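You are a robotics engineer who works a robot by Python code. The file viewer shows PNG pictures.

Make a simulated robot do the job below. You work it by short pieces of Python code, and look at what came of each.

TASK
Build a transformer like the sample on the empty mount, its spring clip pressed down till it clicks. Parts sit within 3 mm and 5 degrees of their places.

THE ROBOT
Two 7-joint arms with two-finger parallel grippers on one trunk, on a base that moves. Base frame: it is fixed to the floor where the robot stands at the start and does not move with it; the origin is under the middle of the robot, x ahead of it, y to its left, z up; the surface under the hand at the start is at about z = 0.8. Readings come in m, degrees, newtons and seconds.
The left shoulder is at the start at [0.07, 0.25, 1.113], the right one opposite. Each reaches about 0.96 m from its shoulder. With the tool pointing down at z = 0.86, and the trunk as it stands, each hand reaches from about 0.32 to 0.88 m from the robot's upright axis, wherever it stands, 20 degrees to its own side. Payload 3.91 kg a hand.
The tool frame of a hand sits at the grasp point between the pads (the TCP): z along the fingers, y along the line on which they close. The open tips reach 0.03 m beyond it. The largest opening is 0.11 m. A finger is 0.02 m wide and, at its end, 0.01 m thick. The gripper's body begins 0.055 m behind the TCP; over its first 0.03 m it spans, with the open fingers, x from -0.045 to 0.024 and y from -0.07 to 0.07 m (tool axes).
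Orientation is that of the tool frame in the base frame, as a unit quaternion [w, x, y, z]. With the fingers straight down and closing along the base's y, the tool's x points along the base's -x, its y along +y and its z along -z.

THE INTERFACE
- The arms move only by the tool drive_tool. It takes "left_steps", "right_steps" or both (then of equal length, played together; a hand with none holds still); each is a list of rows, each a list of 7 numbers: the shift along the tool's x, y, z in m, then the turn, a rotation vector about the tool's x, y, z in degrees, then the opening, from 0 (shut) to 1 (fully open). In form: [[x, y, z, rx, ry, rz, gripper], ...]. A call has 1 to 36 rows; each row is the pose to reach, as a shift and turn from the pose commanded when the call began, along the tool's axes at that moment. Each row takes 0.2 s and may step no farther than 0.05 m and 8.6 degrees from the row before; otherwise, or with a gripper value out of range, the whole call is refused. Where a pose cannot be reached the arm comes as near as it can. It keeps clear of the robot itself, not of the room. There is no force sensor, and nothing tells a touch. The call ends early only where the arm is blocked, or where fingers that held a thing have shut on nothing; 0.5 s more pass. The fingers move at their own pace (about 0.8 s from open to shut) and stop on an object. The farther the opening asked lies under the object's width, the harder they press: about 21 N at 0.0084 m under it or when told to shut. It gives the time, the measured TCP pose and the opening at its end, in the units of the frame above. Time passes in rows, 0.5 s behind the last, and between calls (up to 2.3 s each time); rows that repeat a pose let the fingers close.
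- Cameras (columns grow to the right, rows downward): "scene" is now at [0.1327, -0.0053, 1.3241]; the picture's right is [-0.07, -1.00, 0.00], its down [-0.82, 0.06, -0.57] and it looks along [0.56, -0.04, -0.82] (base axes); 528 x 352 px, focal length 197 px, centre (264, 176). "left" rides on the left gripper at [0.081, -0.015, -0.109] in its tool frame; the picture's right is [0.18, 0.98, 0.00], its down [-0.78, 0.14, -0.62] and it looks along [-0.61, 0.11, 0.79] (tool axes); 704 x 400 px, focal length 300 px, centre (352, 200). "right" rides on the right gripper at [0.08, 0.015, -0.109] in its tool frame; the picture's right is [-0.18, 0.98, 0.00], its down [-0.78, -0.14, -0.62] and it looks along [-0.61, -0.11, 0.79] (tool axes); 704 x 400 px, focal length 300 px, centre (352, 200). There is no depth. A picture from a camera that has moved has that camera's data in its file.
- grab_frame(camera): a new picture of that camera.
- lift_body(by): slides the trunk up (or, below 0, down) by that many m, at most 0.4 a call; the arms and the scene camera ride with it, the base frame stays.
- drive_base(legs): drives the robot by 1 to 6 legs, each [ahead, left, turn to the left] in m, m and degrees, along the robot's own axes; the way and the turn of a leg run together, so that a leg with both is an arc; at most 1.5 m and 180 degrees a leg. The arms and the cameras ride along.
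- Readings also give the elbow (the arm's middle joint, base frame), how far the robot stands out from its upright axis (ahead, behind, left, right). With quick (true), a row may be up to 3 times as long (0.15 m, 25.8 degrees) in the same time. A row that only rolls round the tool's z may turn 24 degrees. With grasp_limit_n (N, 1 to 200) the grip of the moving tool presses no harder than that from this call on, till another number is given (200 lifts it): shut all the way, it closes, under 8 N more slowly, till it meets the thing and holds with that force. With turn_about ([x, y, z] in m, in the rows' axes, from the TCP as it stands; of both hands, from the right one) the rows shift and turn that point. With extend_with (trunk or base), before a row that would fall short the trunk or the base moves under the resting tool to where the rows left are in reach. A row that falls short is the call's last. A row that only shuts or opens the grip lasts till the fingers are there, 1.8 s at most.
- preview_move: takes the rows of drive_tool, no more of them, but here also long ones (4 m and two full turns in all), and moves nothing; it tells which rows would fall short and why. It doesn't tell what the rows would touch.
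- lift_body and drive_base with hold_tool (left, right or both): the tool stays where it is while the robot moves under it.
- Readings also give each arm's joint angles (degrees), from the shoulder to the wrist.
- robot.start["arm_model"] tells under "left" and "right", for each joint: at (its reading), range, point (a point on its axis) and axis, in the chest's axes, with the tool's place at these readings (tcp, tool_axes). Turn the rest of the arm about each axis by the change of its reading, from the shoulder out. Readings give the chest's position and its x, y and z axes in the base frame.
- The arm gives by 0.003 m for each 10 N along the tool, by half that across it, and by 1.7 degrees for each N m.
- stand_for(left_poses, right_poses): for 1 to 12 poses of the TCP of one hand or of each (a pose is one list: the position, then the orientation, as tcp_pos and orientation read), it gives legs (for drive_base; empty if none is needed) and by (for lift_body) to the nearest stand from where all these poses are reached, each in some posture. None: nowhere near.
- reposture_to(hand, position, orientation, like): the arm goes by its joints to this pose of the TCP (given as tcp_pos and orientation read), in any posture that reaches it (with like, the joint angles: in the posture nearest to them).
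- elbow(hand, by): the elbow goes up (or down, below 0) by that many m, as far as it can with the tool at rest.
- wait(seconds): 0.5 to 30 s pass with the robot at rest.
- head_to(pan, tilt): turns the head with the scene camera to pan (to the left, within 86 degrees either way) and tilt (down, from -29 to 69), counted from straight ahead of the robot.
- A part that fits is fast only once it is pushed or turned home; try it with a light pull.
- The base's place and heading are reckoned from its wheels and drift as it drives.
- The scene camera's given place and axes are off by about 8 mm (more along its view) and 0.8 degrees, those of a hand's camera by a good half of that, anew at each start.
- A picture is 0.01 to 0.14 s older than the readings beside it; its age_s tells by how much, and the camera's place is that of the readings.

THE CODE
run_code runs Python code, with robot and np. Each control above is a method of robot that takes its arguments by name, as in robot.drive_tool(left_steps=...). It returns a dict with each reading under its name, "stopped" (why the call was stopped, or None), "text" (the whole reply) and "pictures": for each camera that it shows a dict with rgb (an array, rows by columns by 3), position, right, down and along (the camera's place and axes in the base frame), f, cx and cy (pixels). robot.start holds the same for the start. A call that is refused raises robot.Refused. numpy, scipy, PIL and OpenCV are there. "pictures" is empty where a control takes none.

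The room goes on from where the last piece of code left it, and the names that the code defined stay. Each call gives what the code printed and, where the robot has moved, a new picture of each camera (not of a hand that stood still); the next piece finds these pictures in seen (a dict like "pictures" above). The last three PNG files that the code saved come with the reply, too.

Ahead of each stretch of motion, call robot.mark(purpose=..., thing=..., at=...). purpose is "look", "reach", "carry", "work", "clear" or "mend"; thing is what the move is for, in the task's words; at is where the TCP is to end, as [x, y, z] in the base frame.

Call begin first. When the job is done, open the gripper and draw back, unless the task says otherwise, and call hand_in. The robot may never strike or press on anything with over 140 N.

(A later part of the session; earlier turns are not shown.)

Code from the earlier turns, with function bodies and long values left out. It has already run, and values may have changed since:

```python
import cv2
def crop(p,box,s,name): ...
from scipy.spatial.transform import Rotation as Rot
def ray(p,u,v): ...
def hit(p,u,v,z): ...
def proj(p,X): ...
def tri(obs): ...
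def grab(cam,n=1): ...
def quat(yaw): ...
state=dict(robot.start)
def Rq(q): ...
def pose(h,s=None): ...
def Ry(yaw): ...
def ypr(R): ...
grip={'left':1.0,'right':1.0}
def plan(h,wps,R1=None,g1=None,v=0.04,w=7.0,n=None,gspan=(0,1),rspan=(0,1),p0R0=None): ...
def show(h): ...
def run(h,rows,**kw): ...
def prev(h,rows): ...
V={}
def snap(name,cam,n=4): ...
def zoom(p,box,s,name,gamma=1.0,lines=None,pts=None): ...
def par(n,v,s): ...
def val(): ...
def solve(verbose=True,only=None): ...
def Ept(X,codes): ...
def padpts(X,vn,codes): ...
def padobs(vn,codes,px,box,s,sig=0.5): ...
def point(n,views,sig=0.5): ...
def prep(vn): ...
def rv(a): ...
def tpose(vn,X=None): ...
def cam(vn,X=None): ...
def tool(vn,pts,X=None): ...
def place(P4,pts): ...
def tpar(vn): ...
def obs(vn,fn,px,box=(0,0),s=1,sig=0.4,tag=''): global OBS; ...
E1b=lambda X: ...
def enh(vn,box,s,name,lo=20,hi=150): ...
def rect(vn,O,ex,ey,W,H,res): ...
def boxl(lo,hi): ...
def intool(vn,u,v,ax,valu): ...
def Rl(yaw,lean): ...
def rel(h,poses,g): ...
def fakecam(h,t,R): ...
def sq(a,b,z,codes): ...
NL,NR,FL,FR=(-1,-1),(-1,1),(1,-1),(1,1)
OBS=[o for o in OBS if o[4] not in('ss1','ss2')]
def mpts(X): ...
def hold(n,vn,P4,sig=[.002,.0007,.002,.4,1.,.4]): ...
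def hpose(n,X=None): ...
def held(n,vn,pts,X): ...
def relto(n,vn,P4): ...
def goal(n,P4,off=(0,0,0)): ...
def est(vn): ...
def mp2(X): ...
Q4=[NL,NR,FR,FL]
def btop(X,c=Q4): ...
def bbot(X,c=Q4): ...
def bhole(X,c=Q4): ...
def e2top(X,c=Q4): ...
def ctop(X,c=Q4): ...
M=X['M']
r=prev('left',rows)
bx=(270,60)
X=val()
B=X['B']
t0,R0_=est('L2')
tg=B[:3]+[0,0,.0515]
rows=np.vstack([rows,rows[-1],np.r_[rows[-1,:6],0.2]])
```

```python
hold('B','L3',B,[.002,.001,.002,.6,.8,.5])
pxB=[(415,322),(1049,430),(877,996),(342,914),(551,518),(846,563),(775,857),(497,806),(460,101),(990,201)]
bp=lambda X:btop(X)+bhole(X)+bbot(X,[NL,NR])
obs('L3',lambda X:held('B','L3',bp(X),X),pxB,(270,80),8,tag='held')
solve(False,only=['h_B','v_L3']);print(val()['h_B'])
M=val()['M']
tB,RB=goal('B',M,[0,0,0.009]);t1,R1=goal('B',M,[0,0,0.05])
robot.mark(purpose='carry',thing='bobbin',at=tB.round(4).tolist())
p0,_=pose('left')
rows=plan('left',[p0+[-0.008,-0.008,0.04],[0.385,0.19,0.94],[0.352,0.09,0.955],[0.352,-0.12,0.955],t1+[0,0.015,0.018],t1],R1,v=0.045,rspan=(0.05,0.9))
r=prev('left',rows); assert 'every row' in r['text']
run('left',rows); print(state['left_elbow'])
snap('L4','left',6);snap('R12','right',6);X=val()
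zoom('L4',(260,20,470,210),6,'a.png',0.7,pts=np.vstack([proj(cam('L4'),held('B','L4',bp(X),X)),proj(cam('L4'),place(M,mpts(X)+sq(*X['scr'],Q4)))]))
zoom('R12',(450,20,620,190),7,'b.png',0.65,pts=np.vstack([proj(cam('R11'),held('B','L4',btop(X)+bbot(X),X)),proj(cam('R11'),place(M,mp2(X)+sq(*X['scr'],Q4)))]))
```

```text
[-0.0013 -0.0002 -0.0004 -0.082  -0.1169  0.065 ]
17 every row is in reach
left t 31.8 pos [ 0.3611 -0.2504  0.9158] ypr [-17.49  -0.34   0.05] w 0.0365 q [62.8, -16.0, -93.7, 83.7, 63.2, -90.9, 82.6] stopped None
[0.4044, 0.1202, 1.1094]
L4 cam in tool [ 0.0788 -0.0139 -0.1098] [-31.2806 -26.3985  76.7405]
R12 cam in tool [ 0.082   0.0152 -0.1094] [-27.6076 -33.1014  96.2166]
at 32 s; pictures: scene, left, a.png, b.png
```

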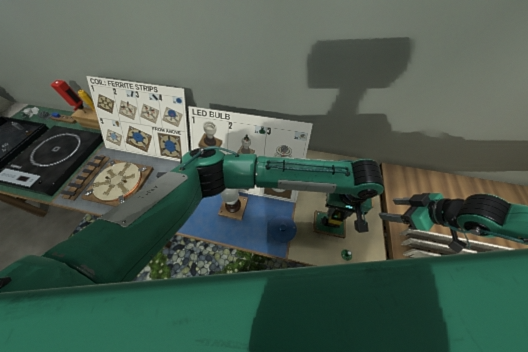

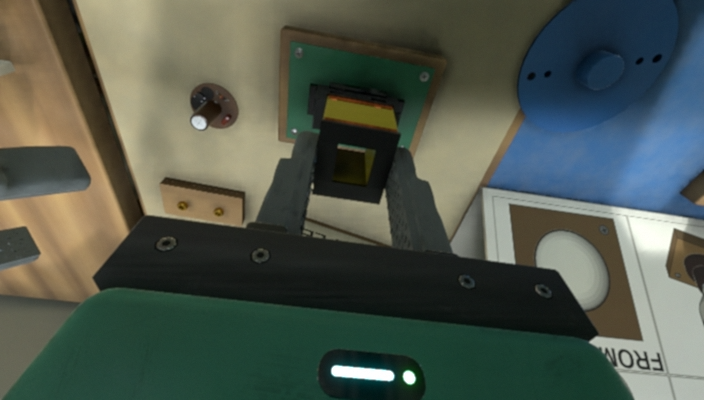

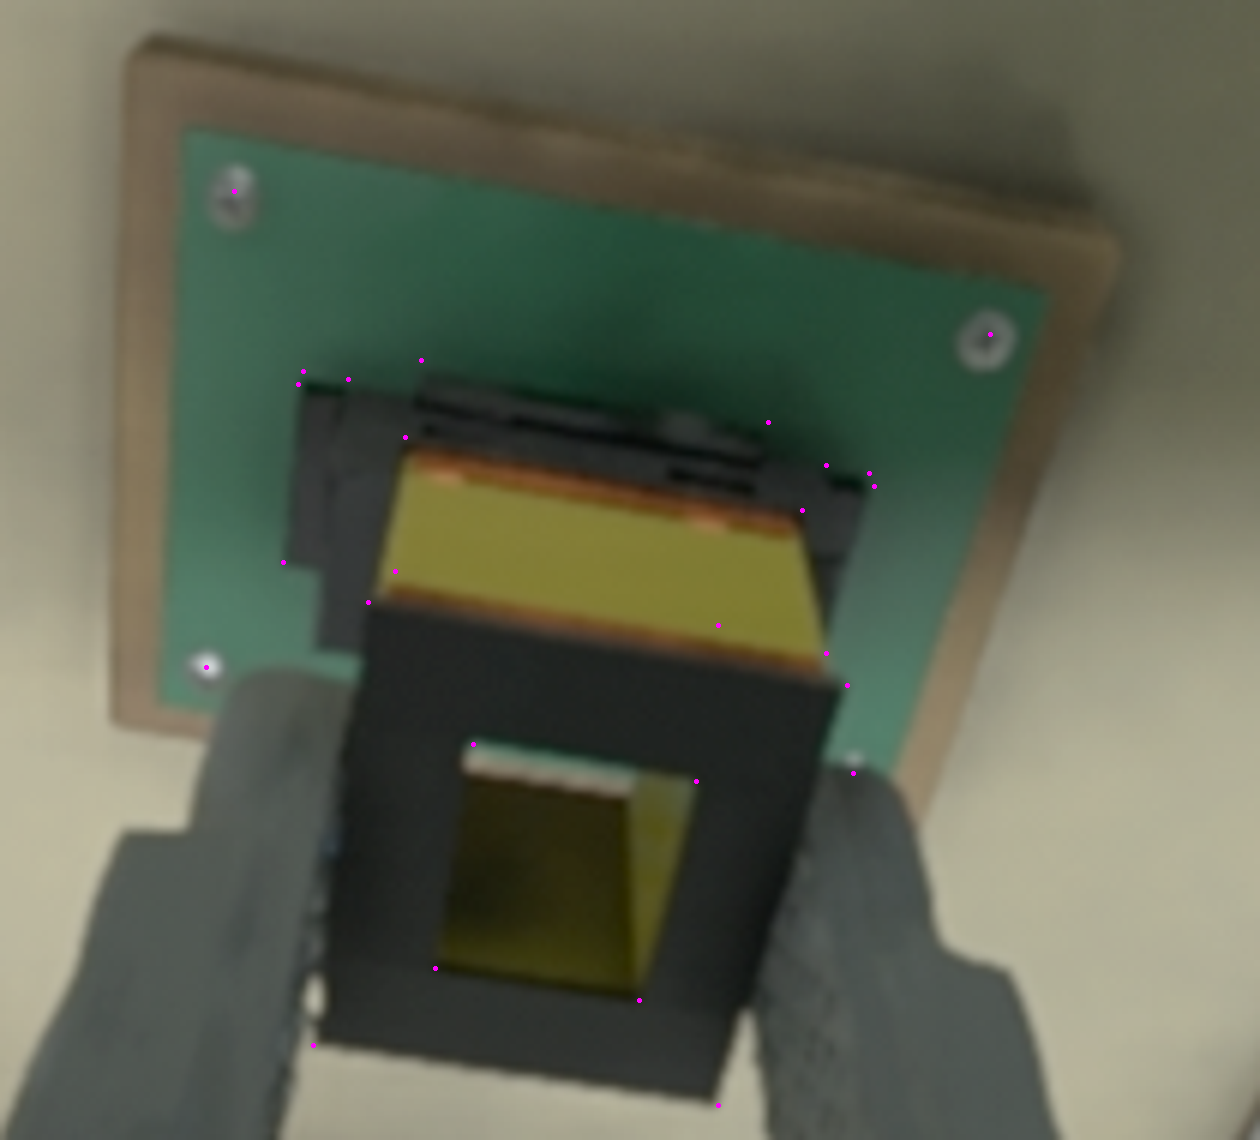

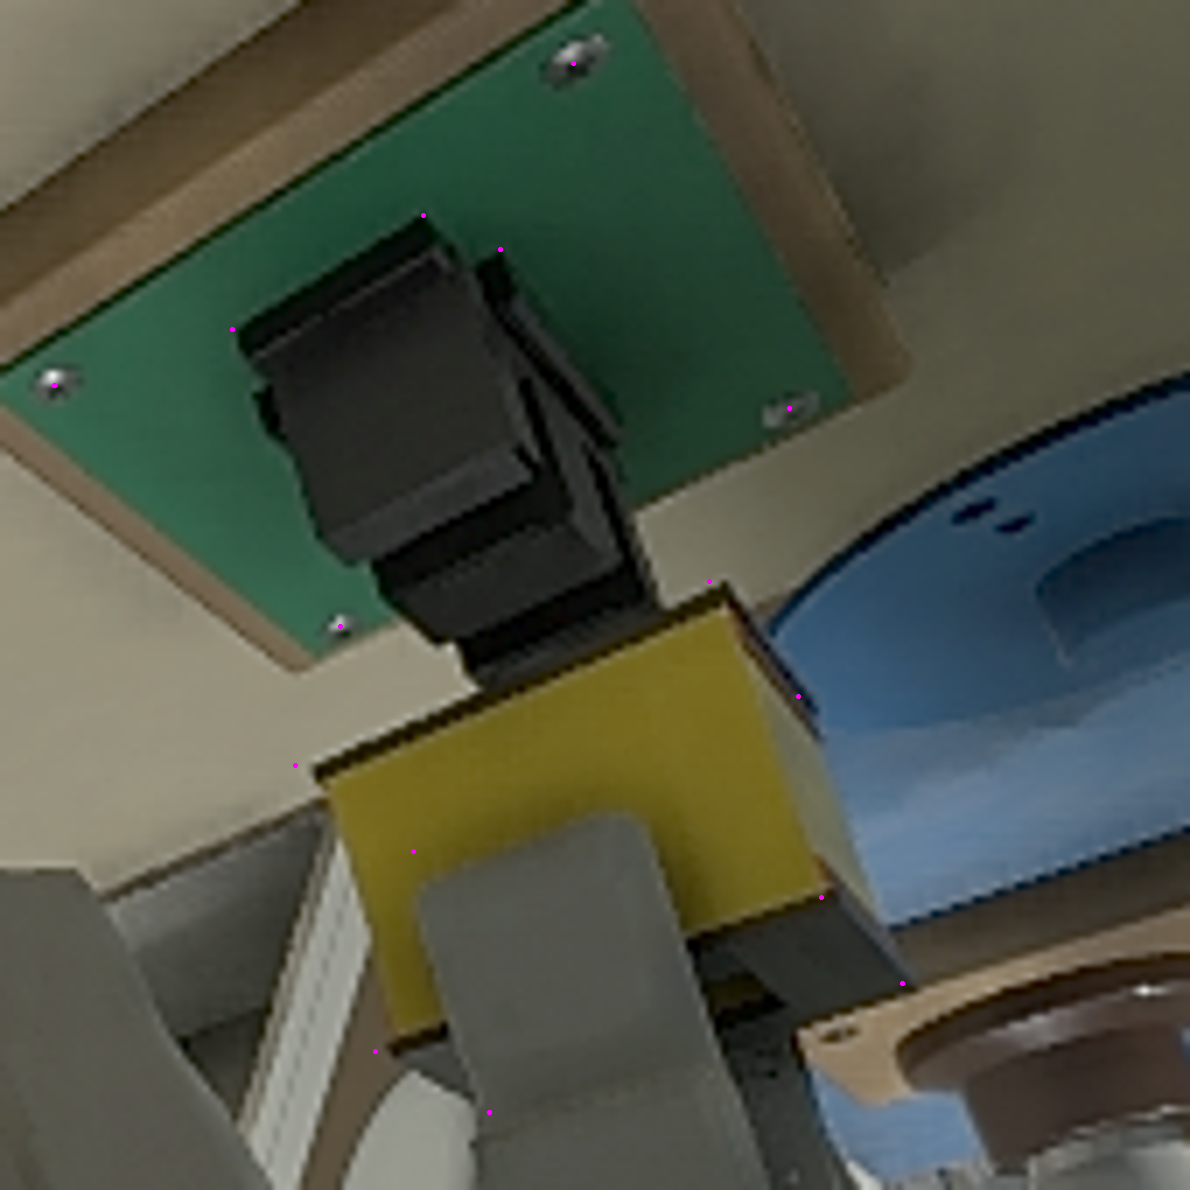

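```python
def shift(a,b,box):
    g=lambda v:np.log(V[v]['rgb'][box[1]:box[3],box[0]:box[2]].astype(np.float32).mean(2)+5)
    w=np.eye(2,3,dtype=np.float32); hp=lambda x:x-cv2.GaussianBlur(x,(0,0),3)
    cc,w=cv2.findTransformECC(hp(g(a)),hp(g(b)),w,cv2.MOTION_TRANSLATION,(3,100,1e-6),None,3); return w[:,2].astype(float)
sh=shift('R11','R12',(430,0,585,60));print(sh,shift('R11','R12',(250,40,420,200)))
par('Em',[.0004,-.0003,0.15],[.0003,.0002,.3])
def Em(X): return np.r_[place(X['M'],[[X['Em'][0],X['Em'][1],0]])[0],X['M'][3]+X['Em'][2]]
obs('R11',lambda X:place(Em(X),Ept(X,[(-1,-3,1),(1,-3,1),(-1,-1,1),(1,-1,1),(-1,2,1),(1,2,1)])),[(592,492),(359,612),(652,572),(433,682),(738,672),(528,772)],(450,20),8,0.6,tag='Em')
bx=(260,20)
obs('L4',lambda X:place(X['M'],sq(*X['scr'],[NL,NR,FL])+sq(*X['pcb'],0,[NL,NR,FL])+[mpts(X)[i] for i in(4,7,9)]),[(234,198),(987,340),(207,668),(184,130),(1052,298),(157,703),(302,379),(868,480),(284,568)],bx,6,0.5,tag='ms')
obs('L4',lambda X:X['p_led'][None],[(198.8,122.3)],sig=0.8,tag='led')
obs('L4',lambda X:held('B','L4',btop(X)+bhole(X),X),[(370,600),(847,684),(716,1103),(314,1043),(470,742),(697,781),(640,1000),(435,967)],bx,6,0.5,tag='held')
obs('R11',lambda X:held('B','L4',bbot(X,[NL,FL,NR])+btop(X,[NL,FL,NR]),X),np.array([(724,582),(311,768),(815,700),(835,898),(391,1056),(917,985)])-sh*7,(450,20),7,tag='B4')
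solve(False);X=val();print(X['Em'],X['v_L4'],X['h_B'],X['c_left'],X['hole'],X['Ed'])
def resid(*vs):
    X=val();print([(o[0],o[4],round(float(np.sqrt(((proj(cam(o[0]),o[1](X))-o[2])**2).mean())),2)) for o in OBS if o[0] in vs])
resid('L4','R11','L3');relto('B','L4',Em(X))
```

```text
[ 0.2648 -0.1439] [ 0.3092 -0.1592]
[-0.0003 -0.0001 -0.048 ] [-0.0005  0.0002  0.0003  0.0008  0.0148 -0.0135] [-0.0014 -0.0002 -0.0003  0.0521 -0.1598  0.1292] [ 0.001   0.0017  0.0003 -0.1653 -0.37   -0.3218] [0.0108 0.0089] [0.055  0.0208 0.0254 0.0168 0.0084]
[('R11', 'ms', 0.24), ('R11', 'md', 0.3), ('R11', 'led', 0.5), ('L3', 'held', 0.32), ('R11', 'Em', 0.47), ('L4', 'ms', 0.28), ('L4', 'led', 0.23), ('L4', 'held', 0.21), ('R11', 'B4', 0.25)]
B L4 offset mm [-1.08 -0.84 47.72] deg [ 0.25 -0.03 -0.2 ]
at 32 s; pictures: none, as the robot has not moved
```

```python
t1,R1=goal('B',Em(val()),[0,0,0.0295])
rows=plan('left',[t1],R1,n=3,p0R0=est('L4'))
run('left',rows)
snap('L5','left',6);snap('R13','right',6);X=val();M=X['M']
sh=shift('R11','R13',(430,0,585,45));print(sh)
zoom('L5',(260,20,470,210),6,'a.png',0.7,pts=np.vstack([proj(cam('L5'),held('B','L5',bp(X),X)),proj(cam('L5'),place(M,mpts(X)+sq(*X['scr'],Q4)))]))
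zoom('R13',(450,20,620,190),7,'b.png',0.65,pts=sh+np.vstack([proj(cam('R11'),place(Em(X),np.array(btop(X)+bbot(X))+[0,0,.0295])),proj(cam('R11'),place(M,mp2(X)+sq(*X['scr'],Q4)))]))
```

```text
left t 32.8 pos [ 0.3633 -0.2503  0.8978] ypr [-17.25  -0.1    0.13] w 0.0365 q [61.5, -15.9, -94.8, 82.1, 62.2, -89.6, 82.2] stopped None
L5 cam in tool [ 0.0799 -0.0143 -0.1093] [-31.5163 -26.3288  76.4167]
R13 cam in tool [ 0.0818  0.0148 -0.1093] [-27.7432 -33.1335  96.1687]
[0.3939 0.2263]
at 33 s; pictures: scene, left, a.png, b.png
```

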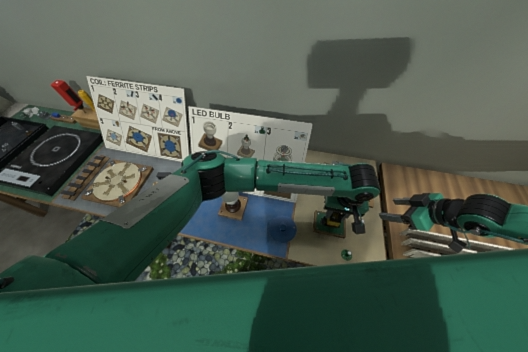

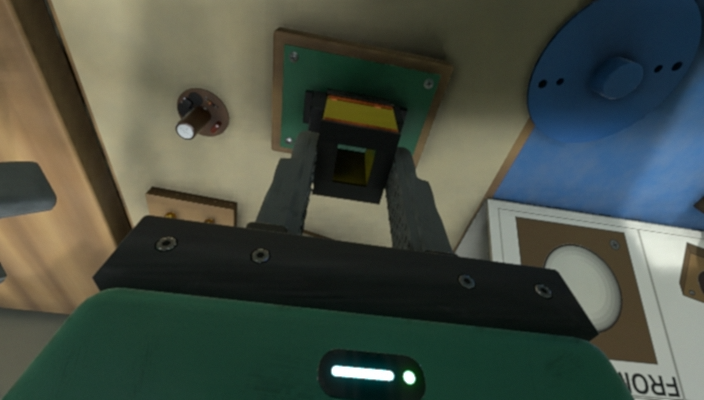

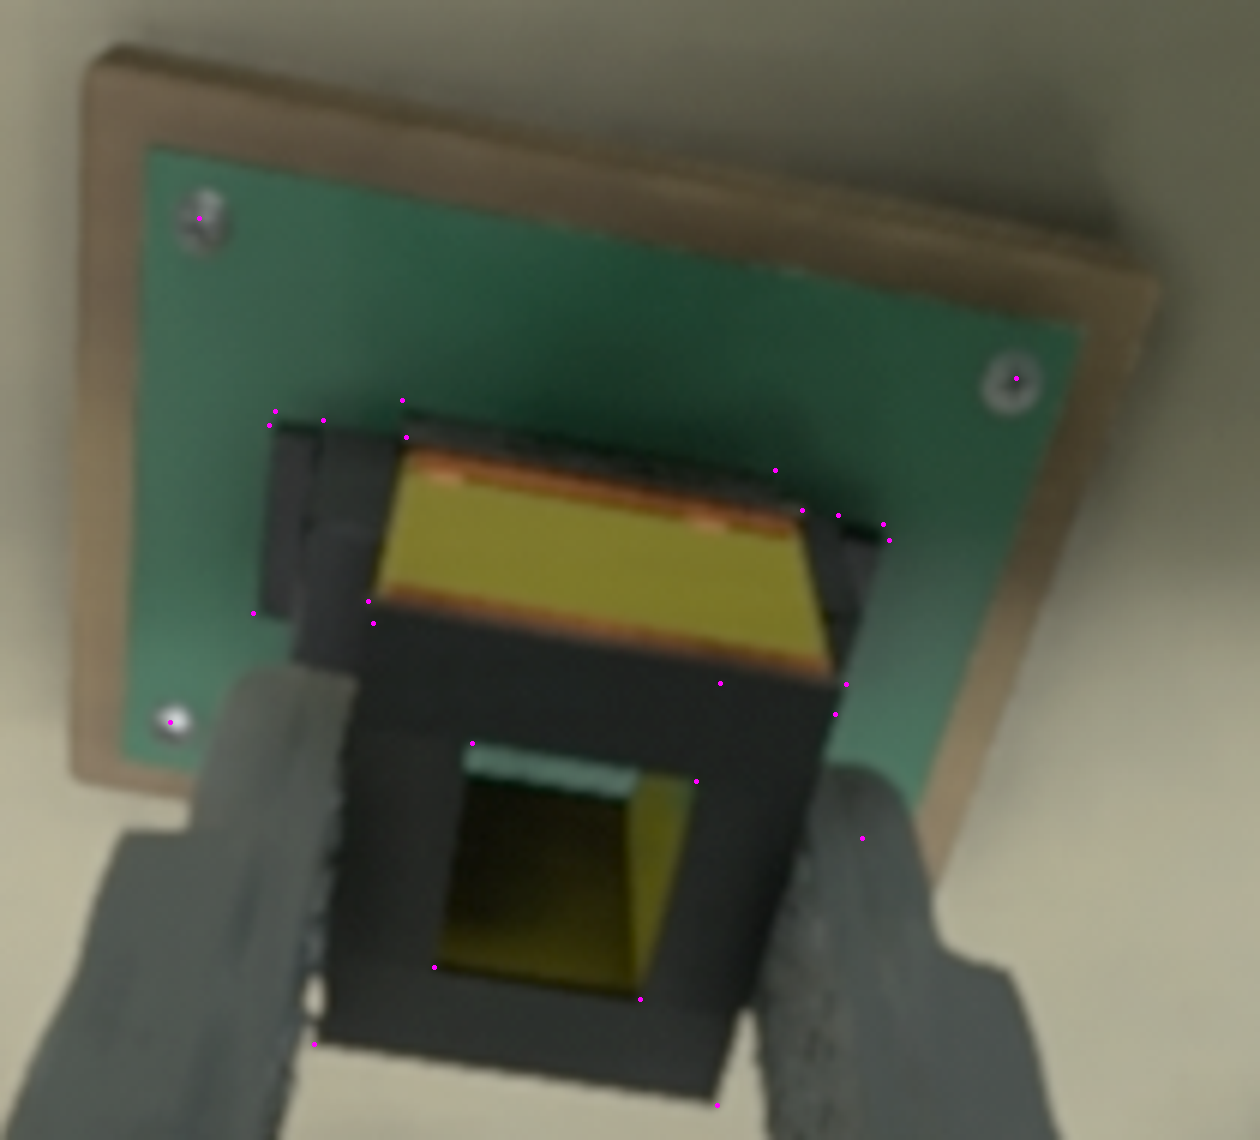

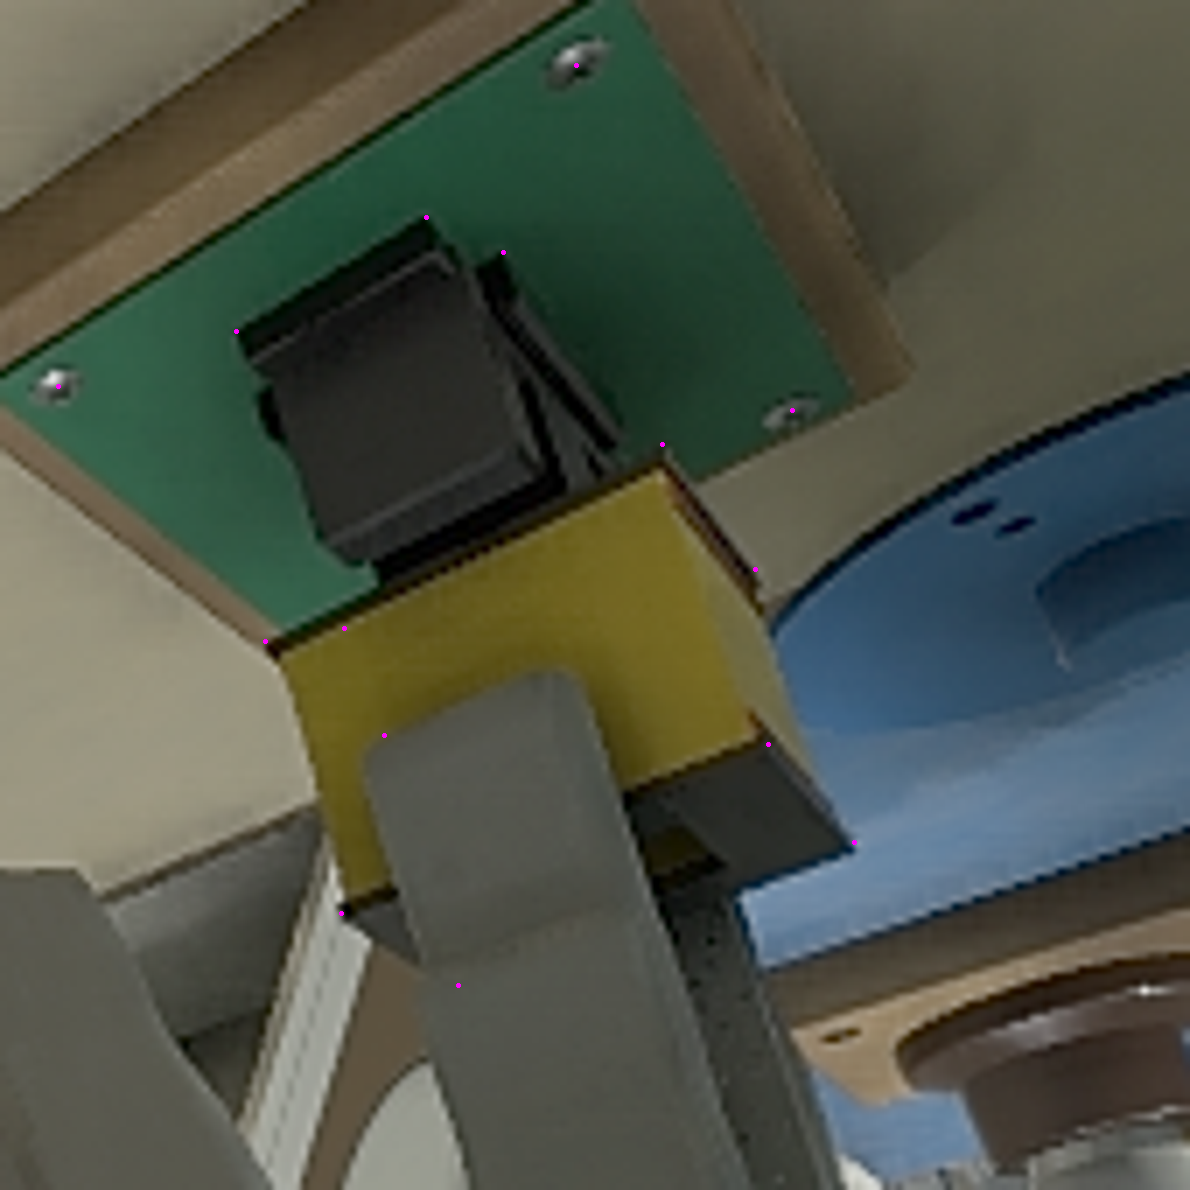

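```python
bx=(260,20)
obs('L5',lambda X:place(X['M'],sq(*X['scr'],[NL,NR,FL])+sq(*X['pcb'],0,[NL,NR,FL])+[mpts(X)[i] for i in(4,7,9)]),[(203,222),(1012,383),(173,722),(147,152),(1085,333),(120,760),(276,417),(885,530),(256,614)],bx,6,0.5,tag='ms')
obs('L5',lambda X:X['p_led'][None],[(185,130.5)],sig=0.8,tag='led')
obs('R11',lambda X:held('B','L5',bbot(X,[NL,FL,NR])+btop(X,[NL,FL,NR]),X),np.array([(663,447),(262,646),(756,573),(768,746),(339,917),(855,846)])-sh*7,(450,20),7,tag='B5')
solve(False);X=val();resid('L5','R11');o,a_=relto('B','L5',Em(X))
# height of the window floor, from the close picture of the held core
t,R=tpose('R8');th,Rh=hpose('E1');c=cam('R8');O=t+R@th;Rr=R@Rh
for u,v in[(403,797),(540,772),(777,730),(922,704)]:
    oo=Rr.T@(c['position']-O);d=Rr.T@ray(c,250+u/7,20+v/7);print(oo+d*(-X['Ed'][1]/2-oo[0])/d[0])
assert np.abs(o[:2]).max()<0.0007
ta,Ra=goal('B',Em(X),[0,0,0.026]);tb,Rb=goal('B',Em(X),[0,0,0.0083])
rows=plan('left',[ta,tb],Rb,n=5,p0R0=est('L5'),rspan=(0,0.3))
run('left',rows)
def both(ln,rn,ptsM,n=None,hp=None,lbox=(250,20,470,210),rbox=(450,20,620,190)):
    global sh
    snap(ln,'left',6);snap(rn,'right',6);X=val();M=X['M']
    sh=shift('R11',rn,(430,0,585,45));print('shift',sh)
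    pl=[proj(cam(ln),place(M,sq(*X['scr'],[NL,NR,FL])))]
    if n: pl.append(proj(cam(ln),held(n,ln,hp(X),X)))
    zoom(ln,lbox,6,'a.png',0.7,pts=np.vstack(pl))
    zoom(rn,rbox,7,'b.png',0.65,pts=sh+np.vstack([proj(cam('R11'),place(Em(X),ptsM)),proj(cam('R11'),place(M,mp2(X)+sq(*X['scr'],[NL,FL])))]))
both('L6','R14',np.array(btop(X)+bbot(X))+[0,0,.0087],'B',bp)
```

```text
[('R11', 'ms', 0.24), ('R11', 'md', 0.33), ('R11', 'led', 0.52), ('R11', 'Em', 0.47), ('R11', 'B4', 0.28), ('L5', 'ms', 0.34), ('L5', 'led', 0.02), ('R11', 'B5', 0.15)]
B L5 offset mm [ 0.15 -0.06 29.93] deg [0.33 0.05 0.23]
[-0.0104 -0.0188  0.0085]
[-0.0104 -0.0085  0.0083]
[-0.0104  0.0089  0.0081]
[-0.0104  0.0193  0.008 ]
left t 34.1 pos [ 0.3643 -0.2493  0.8772] ypr [-17.72  -0.07  -0.45] w 0.0365 q [59.9, -15.7, -96.0, 80.7, 60.9, -87.5, 80.8] stopped None
L6 cam in tool [ 0.0821 -0.0159 -0.1107] [-31.6091 -26.2691  76.5888]
R14 cam in tool [ 0.0818  0.0148 -0.1093] [-27.7416 -33.1351  96.1703]
shift [0.4502 0.1854]
at 34 s; pictures: scene, left, a.png, b.png
```

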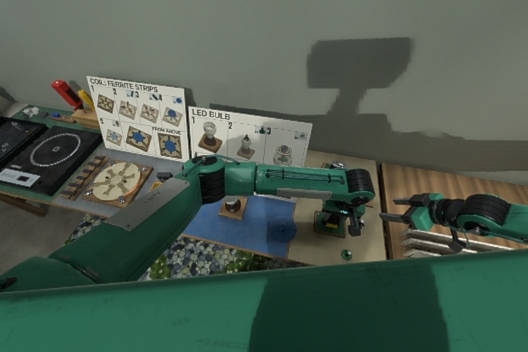

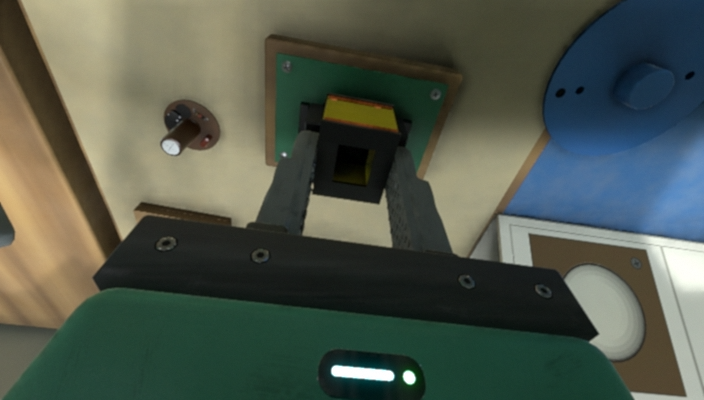

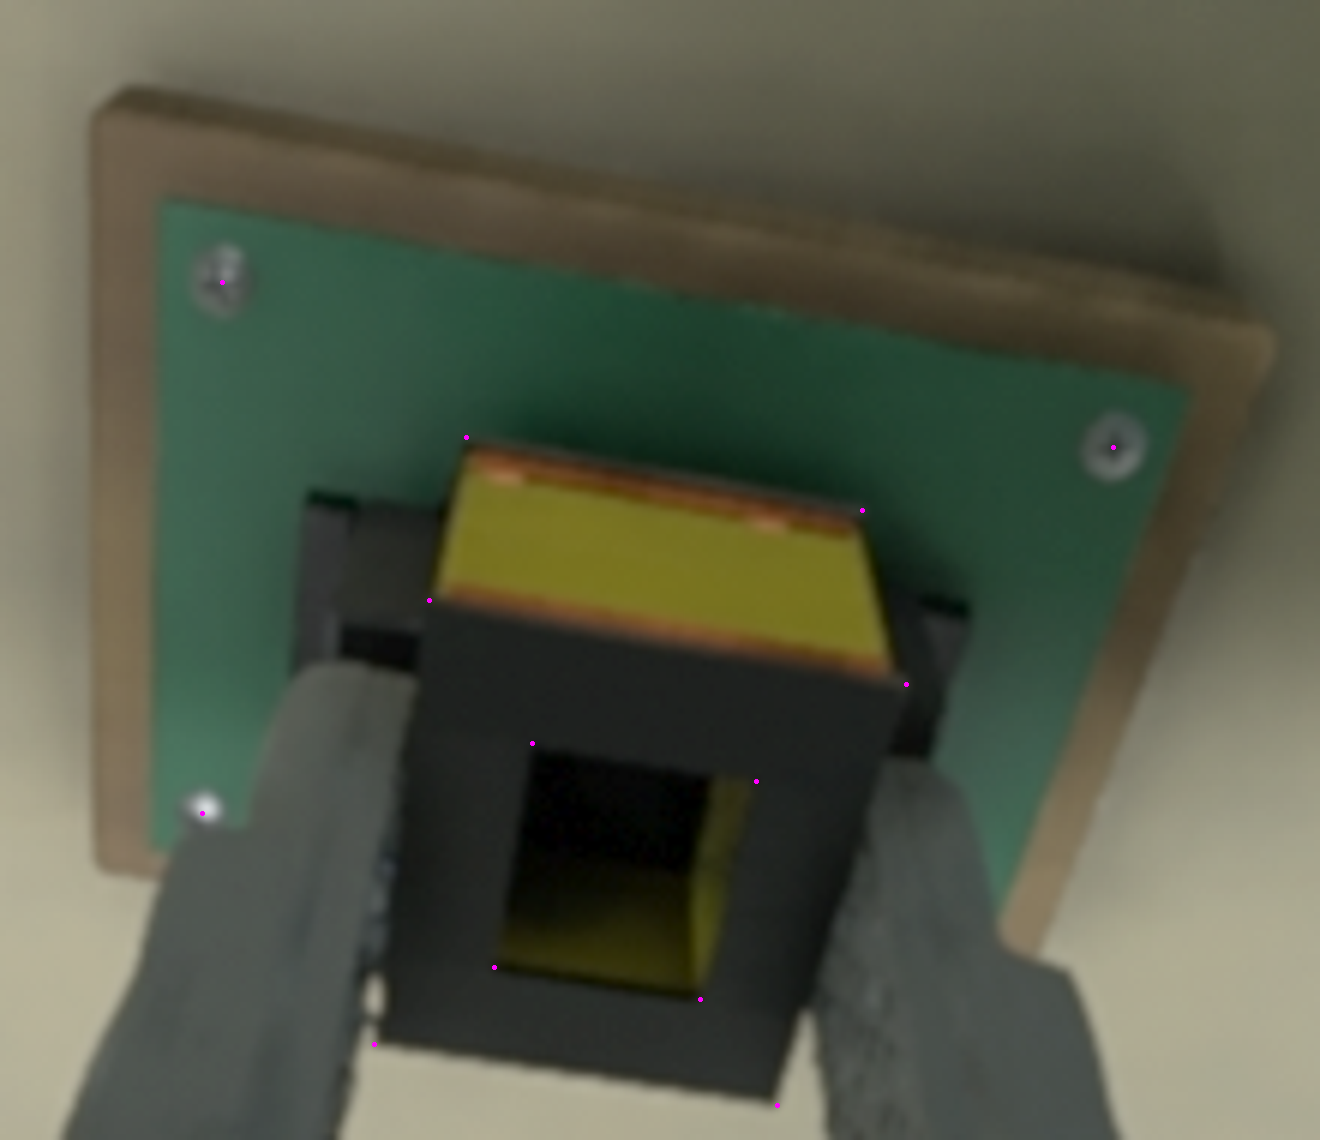

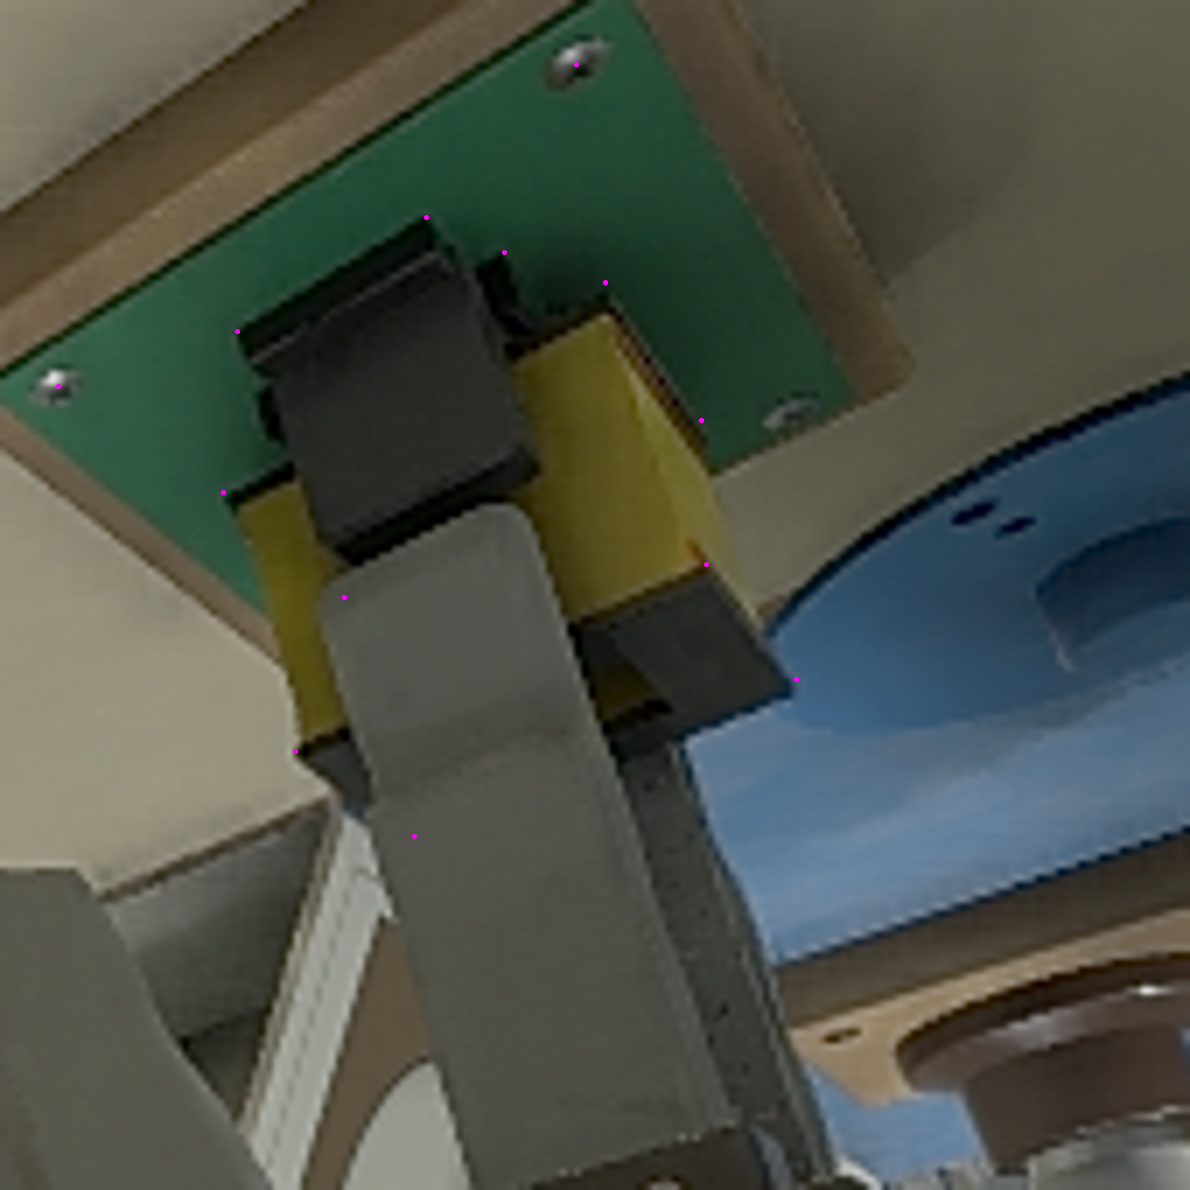

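```python
LB=[]
for n,o in dict(bl=[('S0',179.7,157),('L0',358.4,137.6),('L1',358,96.5)],br=[('S0',303,178),('L4',482,187),('R8',530,119)],tr=[('S0',326.5,69),('R0',352,119),('L1',0,126),('S5',313,122)],tl=[('S0',168.5,52),('L1',313,238),('S5',189,106.5)]).items():
    x,e_=tri([(cam(v),u,w) for v,u,w in o]);LB.append(x);print(n,x,e_)
LB[3]=LB[0]+LB[2]-LB[1];print(LB[3])
cb=tri([(cam('L0'),365.5,194.5),(cam('L1'),362.5,149)]);print(cb)
print('coil base',hit(cam('L0'),448,198,0.815),hit(cam('S0'),130.5,139,0.815),'tray far',hit(cam('L0'),448,161.5,0.825),hit(cam('L0'),399,135,0.825))
g=np.stack(np.meshgrid(np.linspace(0,1,90),np.linspace(0,1,70)),-1).reshape(-1,2)
OB={'led':LB[0]+g[:,:1]*(LB[1]-LB[0])+g[:,1:]*(LB[3]-LB[0])}
cbp=hit(cam('L0'),365.5,194.5,0.8005);OB['coil']=cbp+g[:,:1]*(LB[0]-LB[1])+g[:,1:]*(LB[3]-LB[0])
s_=np.random.randn(1500,3);OB['bulb']=np.array([0.4538,0.0942,0.9213])+0.035*s_/np.linalg.norm(s_,axis=1)[:,None]
def gaps(t,R,w):
    bs=[([-.01,-w/2-.015,-.055],[.01,w/2+.015,.03]),([-.024,-.058,-.11],[.024,.058,-.055]),([-.045,-.045,-.24],[.045,.045,-.055]),([.03,-.03,-.14],[.1,.0,-.095])]
    out={}
    for k,Pp in OB.items():
        q=R.inv().apply(Pp-t); out[k]=min(np.linalg.norm(np.maximum(0,np.maximum(np.array(lo)-q,q-np.array(hi))),axis=1).min() for lo,hi in bs)
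    return out
def check(h,rows):
    p0,R0_=pose(h); G=[gaps(p0+R0_.apply(r[:3]),R0_*Rot.from_rotvec(r[3:6],degrees=True),max(r[6]*.11,0.04)) for r in rows]
    print({k:(round(min(x[k] for x in G),3),int(np.argmin([x[k] for x in G]))) for k in OB},len(rows))
X=val();E2=X['E2'];p0,_=pose('left')
rows=plan('left',[p0+[0,0.002,0.035],[0.355,-0.12,0.96],[0.355,0.09,0.97],[0.45,0.27,0.965],E2[:3]+[-0.02,-0.008,0.125],E2[:3]+[0,0,.075]],Ry(E2[3]),g1=0.64,v=0.047)
check('left',rows);prev('left',rows)
C=X['C']
for yaw,lean in[(C[3],0),(C[3],8),(C[3]+90,0),(C[3]+90,10),(C[3]+90,20)]:
    R=Rl(yaw,lean);print(yaw,lean,gaps(C[:3]-R.apply([0,0,.03]),R,0.035))
```

```text
bl [0.5715 0.2558 0.8097] [array([-0.2, -0.2]), array([-0.2, -1.8]), array([-0. ,  1.1])]
br [ 0.4587 -0.1434  0.802 ] [array([0. , 0.4]), array([0.2, 2. ]), array([-0.3, -0.6])]
tr [ 0.5999 -0.1864  1.0669] [array([ 0.4, -0.1]), array([3.5, 1.2]), array([-1.9,  2.1]), array([0. , 1.3])]
tl [0.707  0.2103 1.0747] [array([-0. , -0.2]), array([ 0.5, -0.4]), array([ 0.2, -0. ])]
[0.7126 0.2128 1.0746]
(array([0.6834, 0.2895, 0.8061]), [array([-0.9,  0.1]), array([ 0.7, -0.1])])
coil base [0.6568 0.4338 0.815 ] [0.664  0.4426 0.815 ] tray far [0.5812 0.4015 0.825 ] [0.5516 0.3135 0.825 ]
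{'led': (np.float64(0.078), 19), 'coil': (np.float64(0.088), 22), 'bulb': (np.float64(0.048), 9)} 23
23 every row is in reach
-95.45690809610305 0 {'led': np.float64(0.008213978800053125), 'coil': np.float64(0.07310026239688203), 'bulb': np.float64(0.1510433499889008)}
-95.45690809610305 8 {'led': np.float64(0.02104991602551765), 'coil': np.float64(0.07253804549177083), 'bulb': np.float64(0.16259387937822922)}
-5.456908096103049 0 {'led': np.float64(0.008213978800053133), 'coil': np.float64(0.0928727597306647), 'bulb': np.float64(0.1503690565393288)}
-5.456908096103049 10 {'led': np.float64(0.01113408514118234), 'coil': np.float64(0.09381793327356468), 'bulb': np.float64(0.1424102002057184)}
-5.456908096103049 20 {'led': np.float64(0.011032905145382877), 'coil': np.float64(0.09502151460330531), 'bulb': np.float64(0.13427205660457062)}
at 34 s; pictures: scene
```

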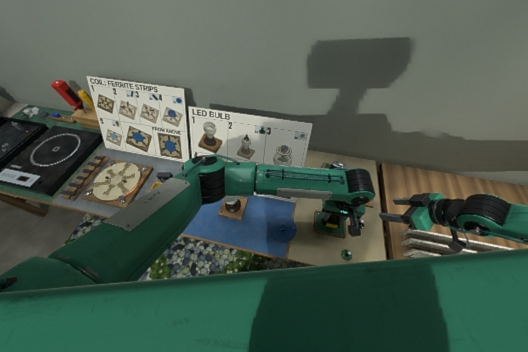

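```python
p0,_=pose('left');grip['left']=0.46
up=p0+[0,0.002,0.04]
robot.mark(purpose='clear',thing='bobbin',at=up.round(4).tolist())
run('left',np.vstack([[0,0,0,0,0,0,0.46],plan('left',[up],n=2)]))
robot.mark(purpose='reach',thing='upper E core',at=(E2[:3]+[0,0,.04]).round(4).tolist())
rows=plan('left',[[0.355,-0.12,0.955],[0.355,0.09,0.97],[0.45,0.27,0.965],E2[:3]+[-0.02,-0.008,0.125],E2[:3]+[0,0,.075]],Ry(E2[3]),g1=0.64,v=0.047)
check('left',rows);r=prev('left',rows); assert 'every row' in r['text']
run('left',rows)
snap('L7','left',6);snap('R15','right',6);X=val()
zoom('L7',(270,60,440,200),8,'a.png',0.8,pts=proj(cam('L7'),place(X['E2'],e2top(X))))
zoom('L7',(130,20,300,190),7,'c.png',0.9,pts=proj(cam('L7'),place(X['C'],ctop(X))))
sh=shift('R11','R15',(430,0,585,45))
zoom('R15',(450,20,620,160),7,'b.png',0.65,pts=sh+proj(cam('R11'),place(Em(X),np.array(btop(X)+bbot(X,[NL,NR,FL]))+[0,0,.0085])))
```

```text
left t 35.4 pos [ 0.3644 -0.2478  0.9181] ypr [-17.72   0.04  -0.47] w 0.0507 q [63.1, -15.5, -93.5, 84.1, 63.8, -90.7, 82.4] stopped None
{'led': (np.float64(0.077), 19), 'coil': (np.float64(0.088), 22), 'bulb': (np.float64(0.048), 12)} 23
23 every row is in reach
left t 40.4 pos [0.6125 0.3807 0.8727] ypr [-6.88 -0.11  0.12] w 0.0687 q [65.7, 53.1, -86.8, 84.9, 76.3, -72.4, 26.6] stopped None
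L7 cam in tool [ 0.0801 -0.0155 -0.11  ] [-31.5205 -26.4136  76.6323]
R15 cam in tool [ 0.082   0.0138 -0.1084] [-27.5955 -33.1116  96.2321]
at 40 s; pictures: scene, left, a.png, c.png, b.png
```

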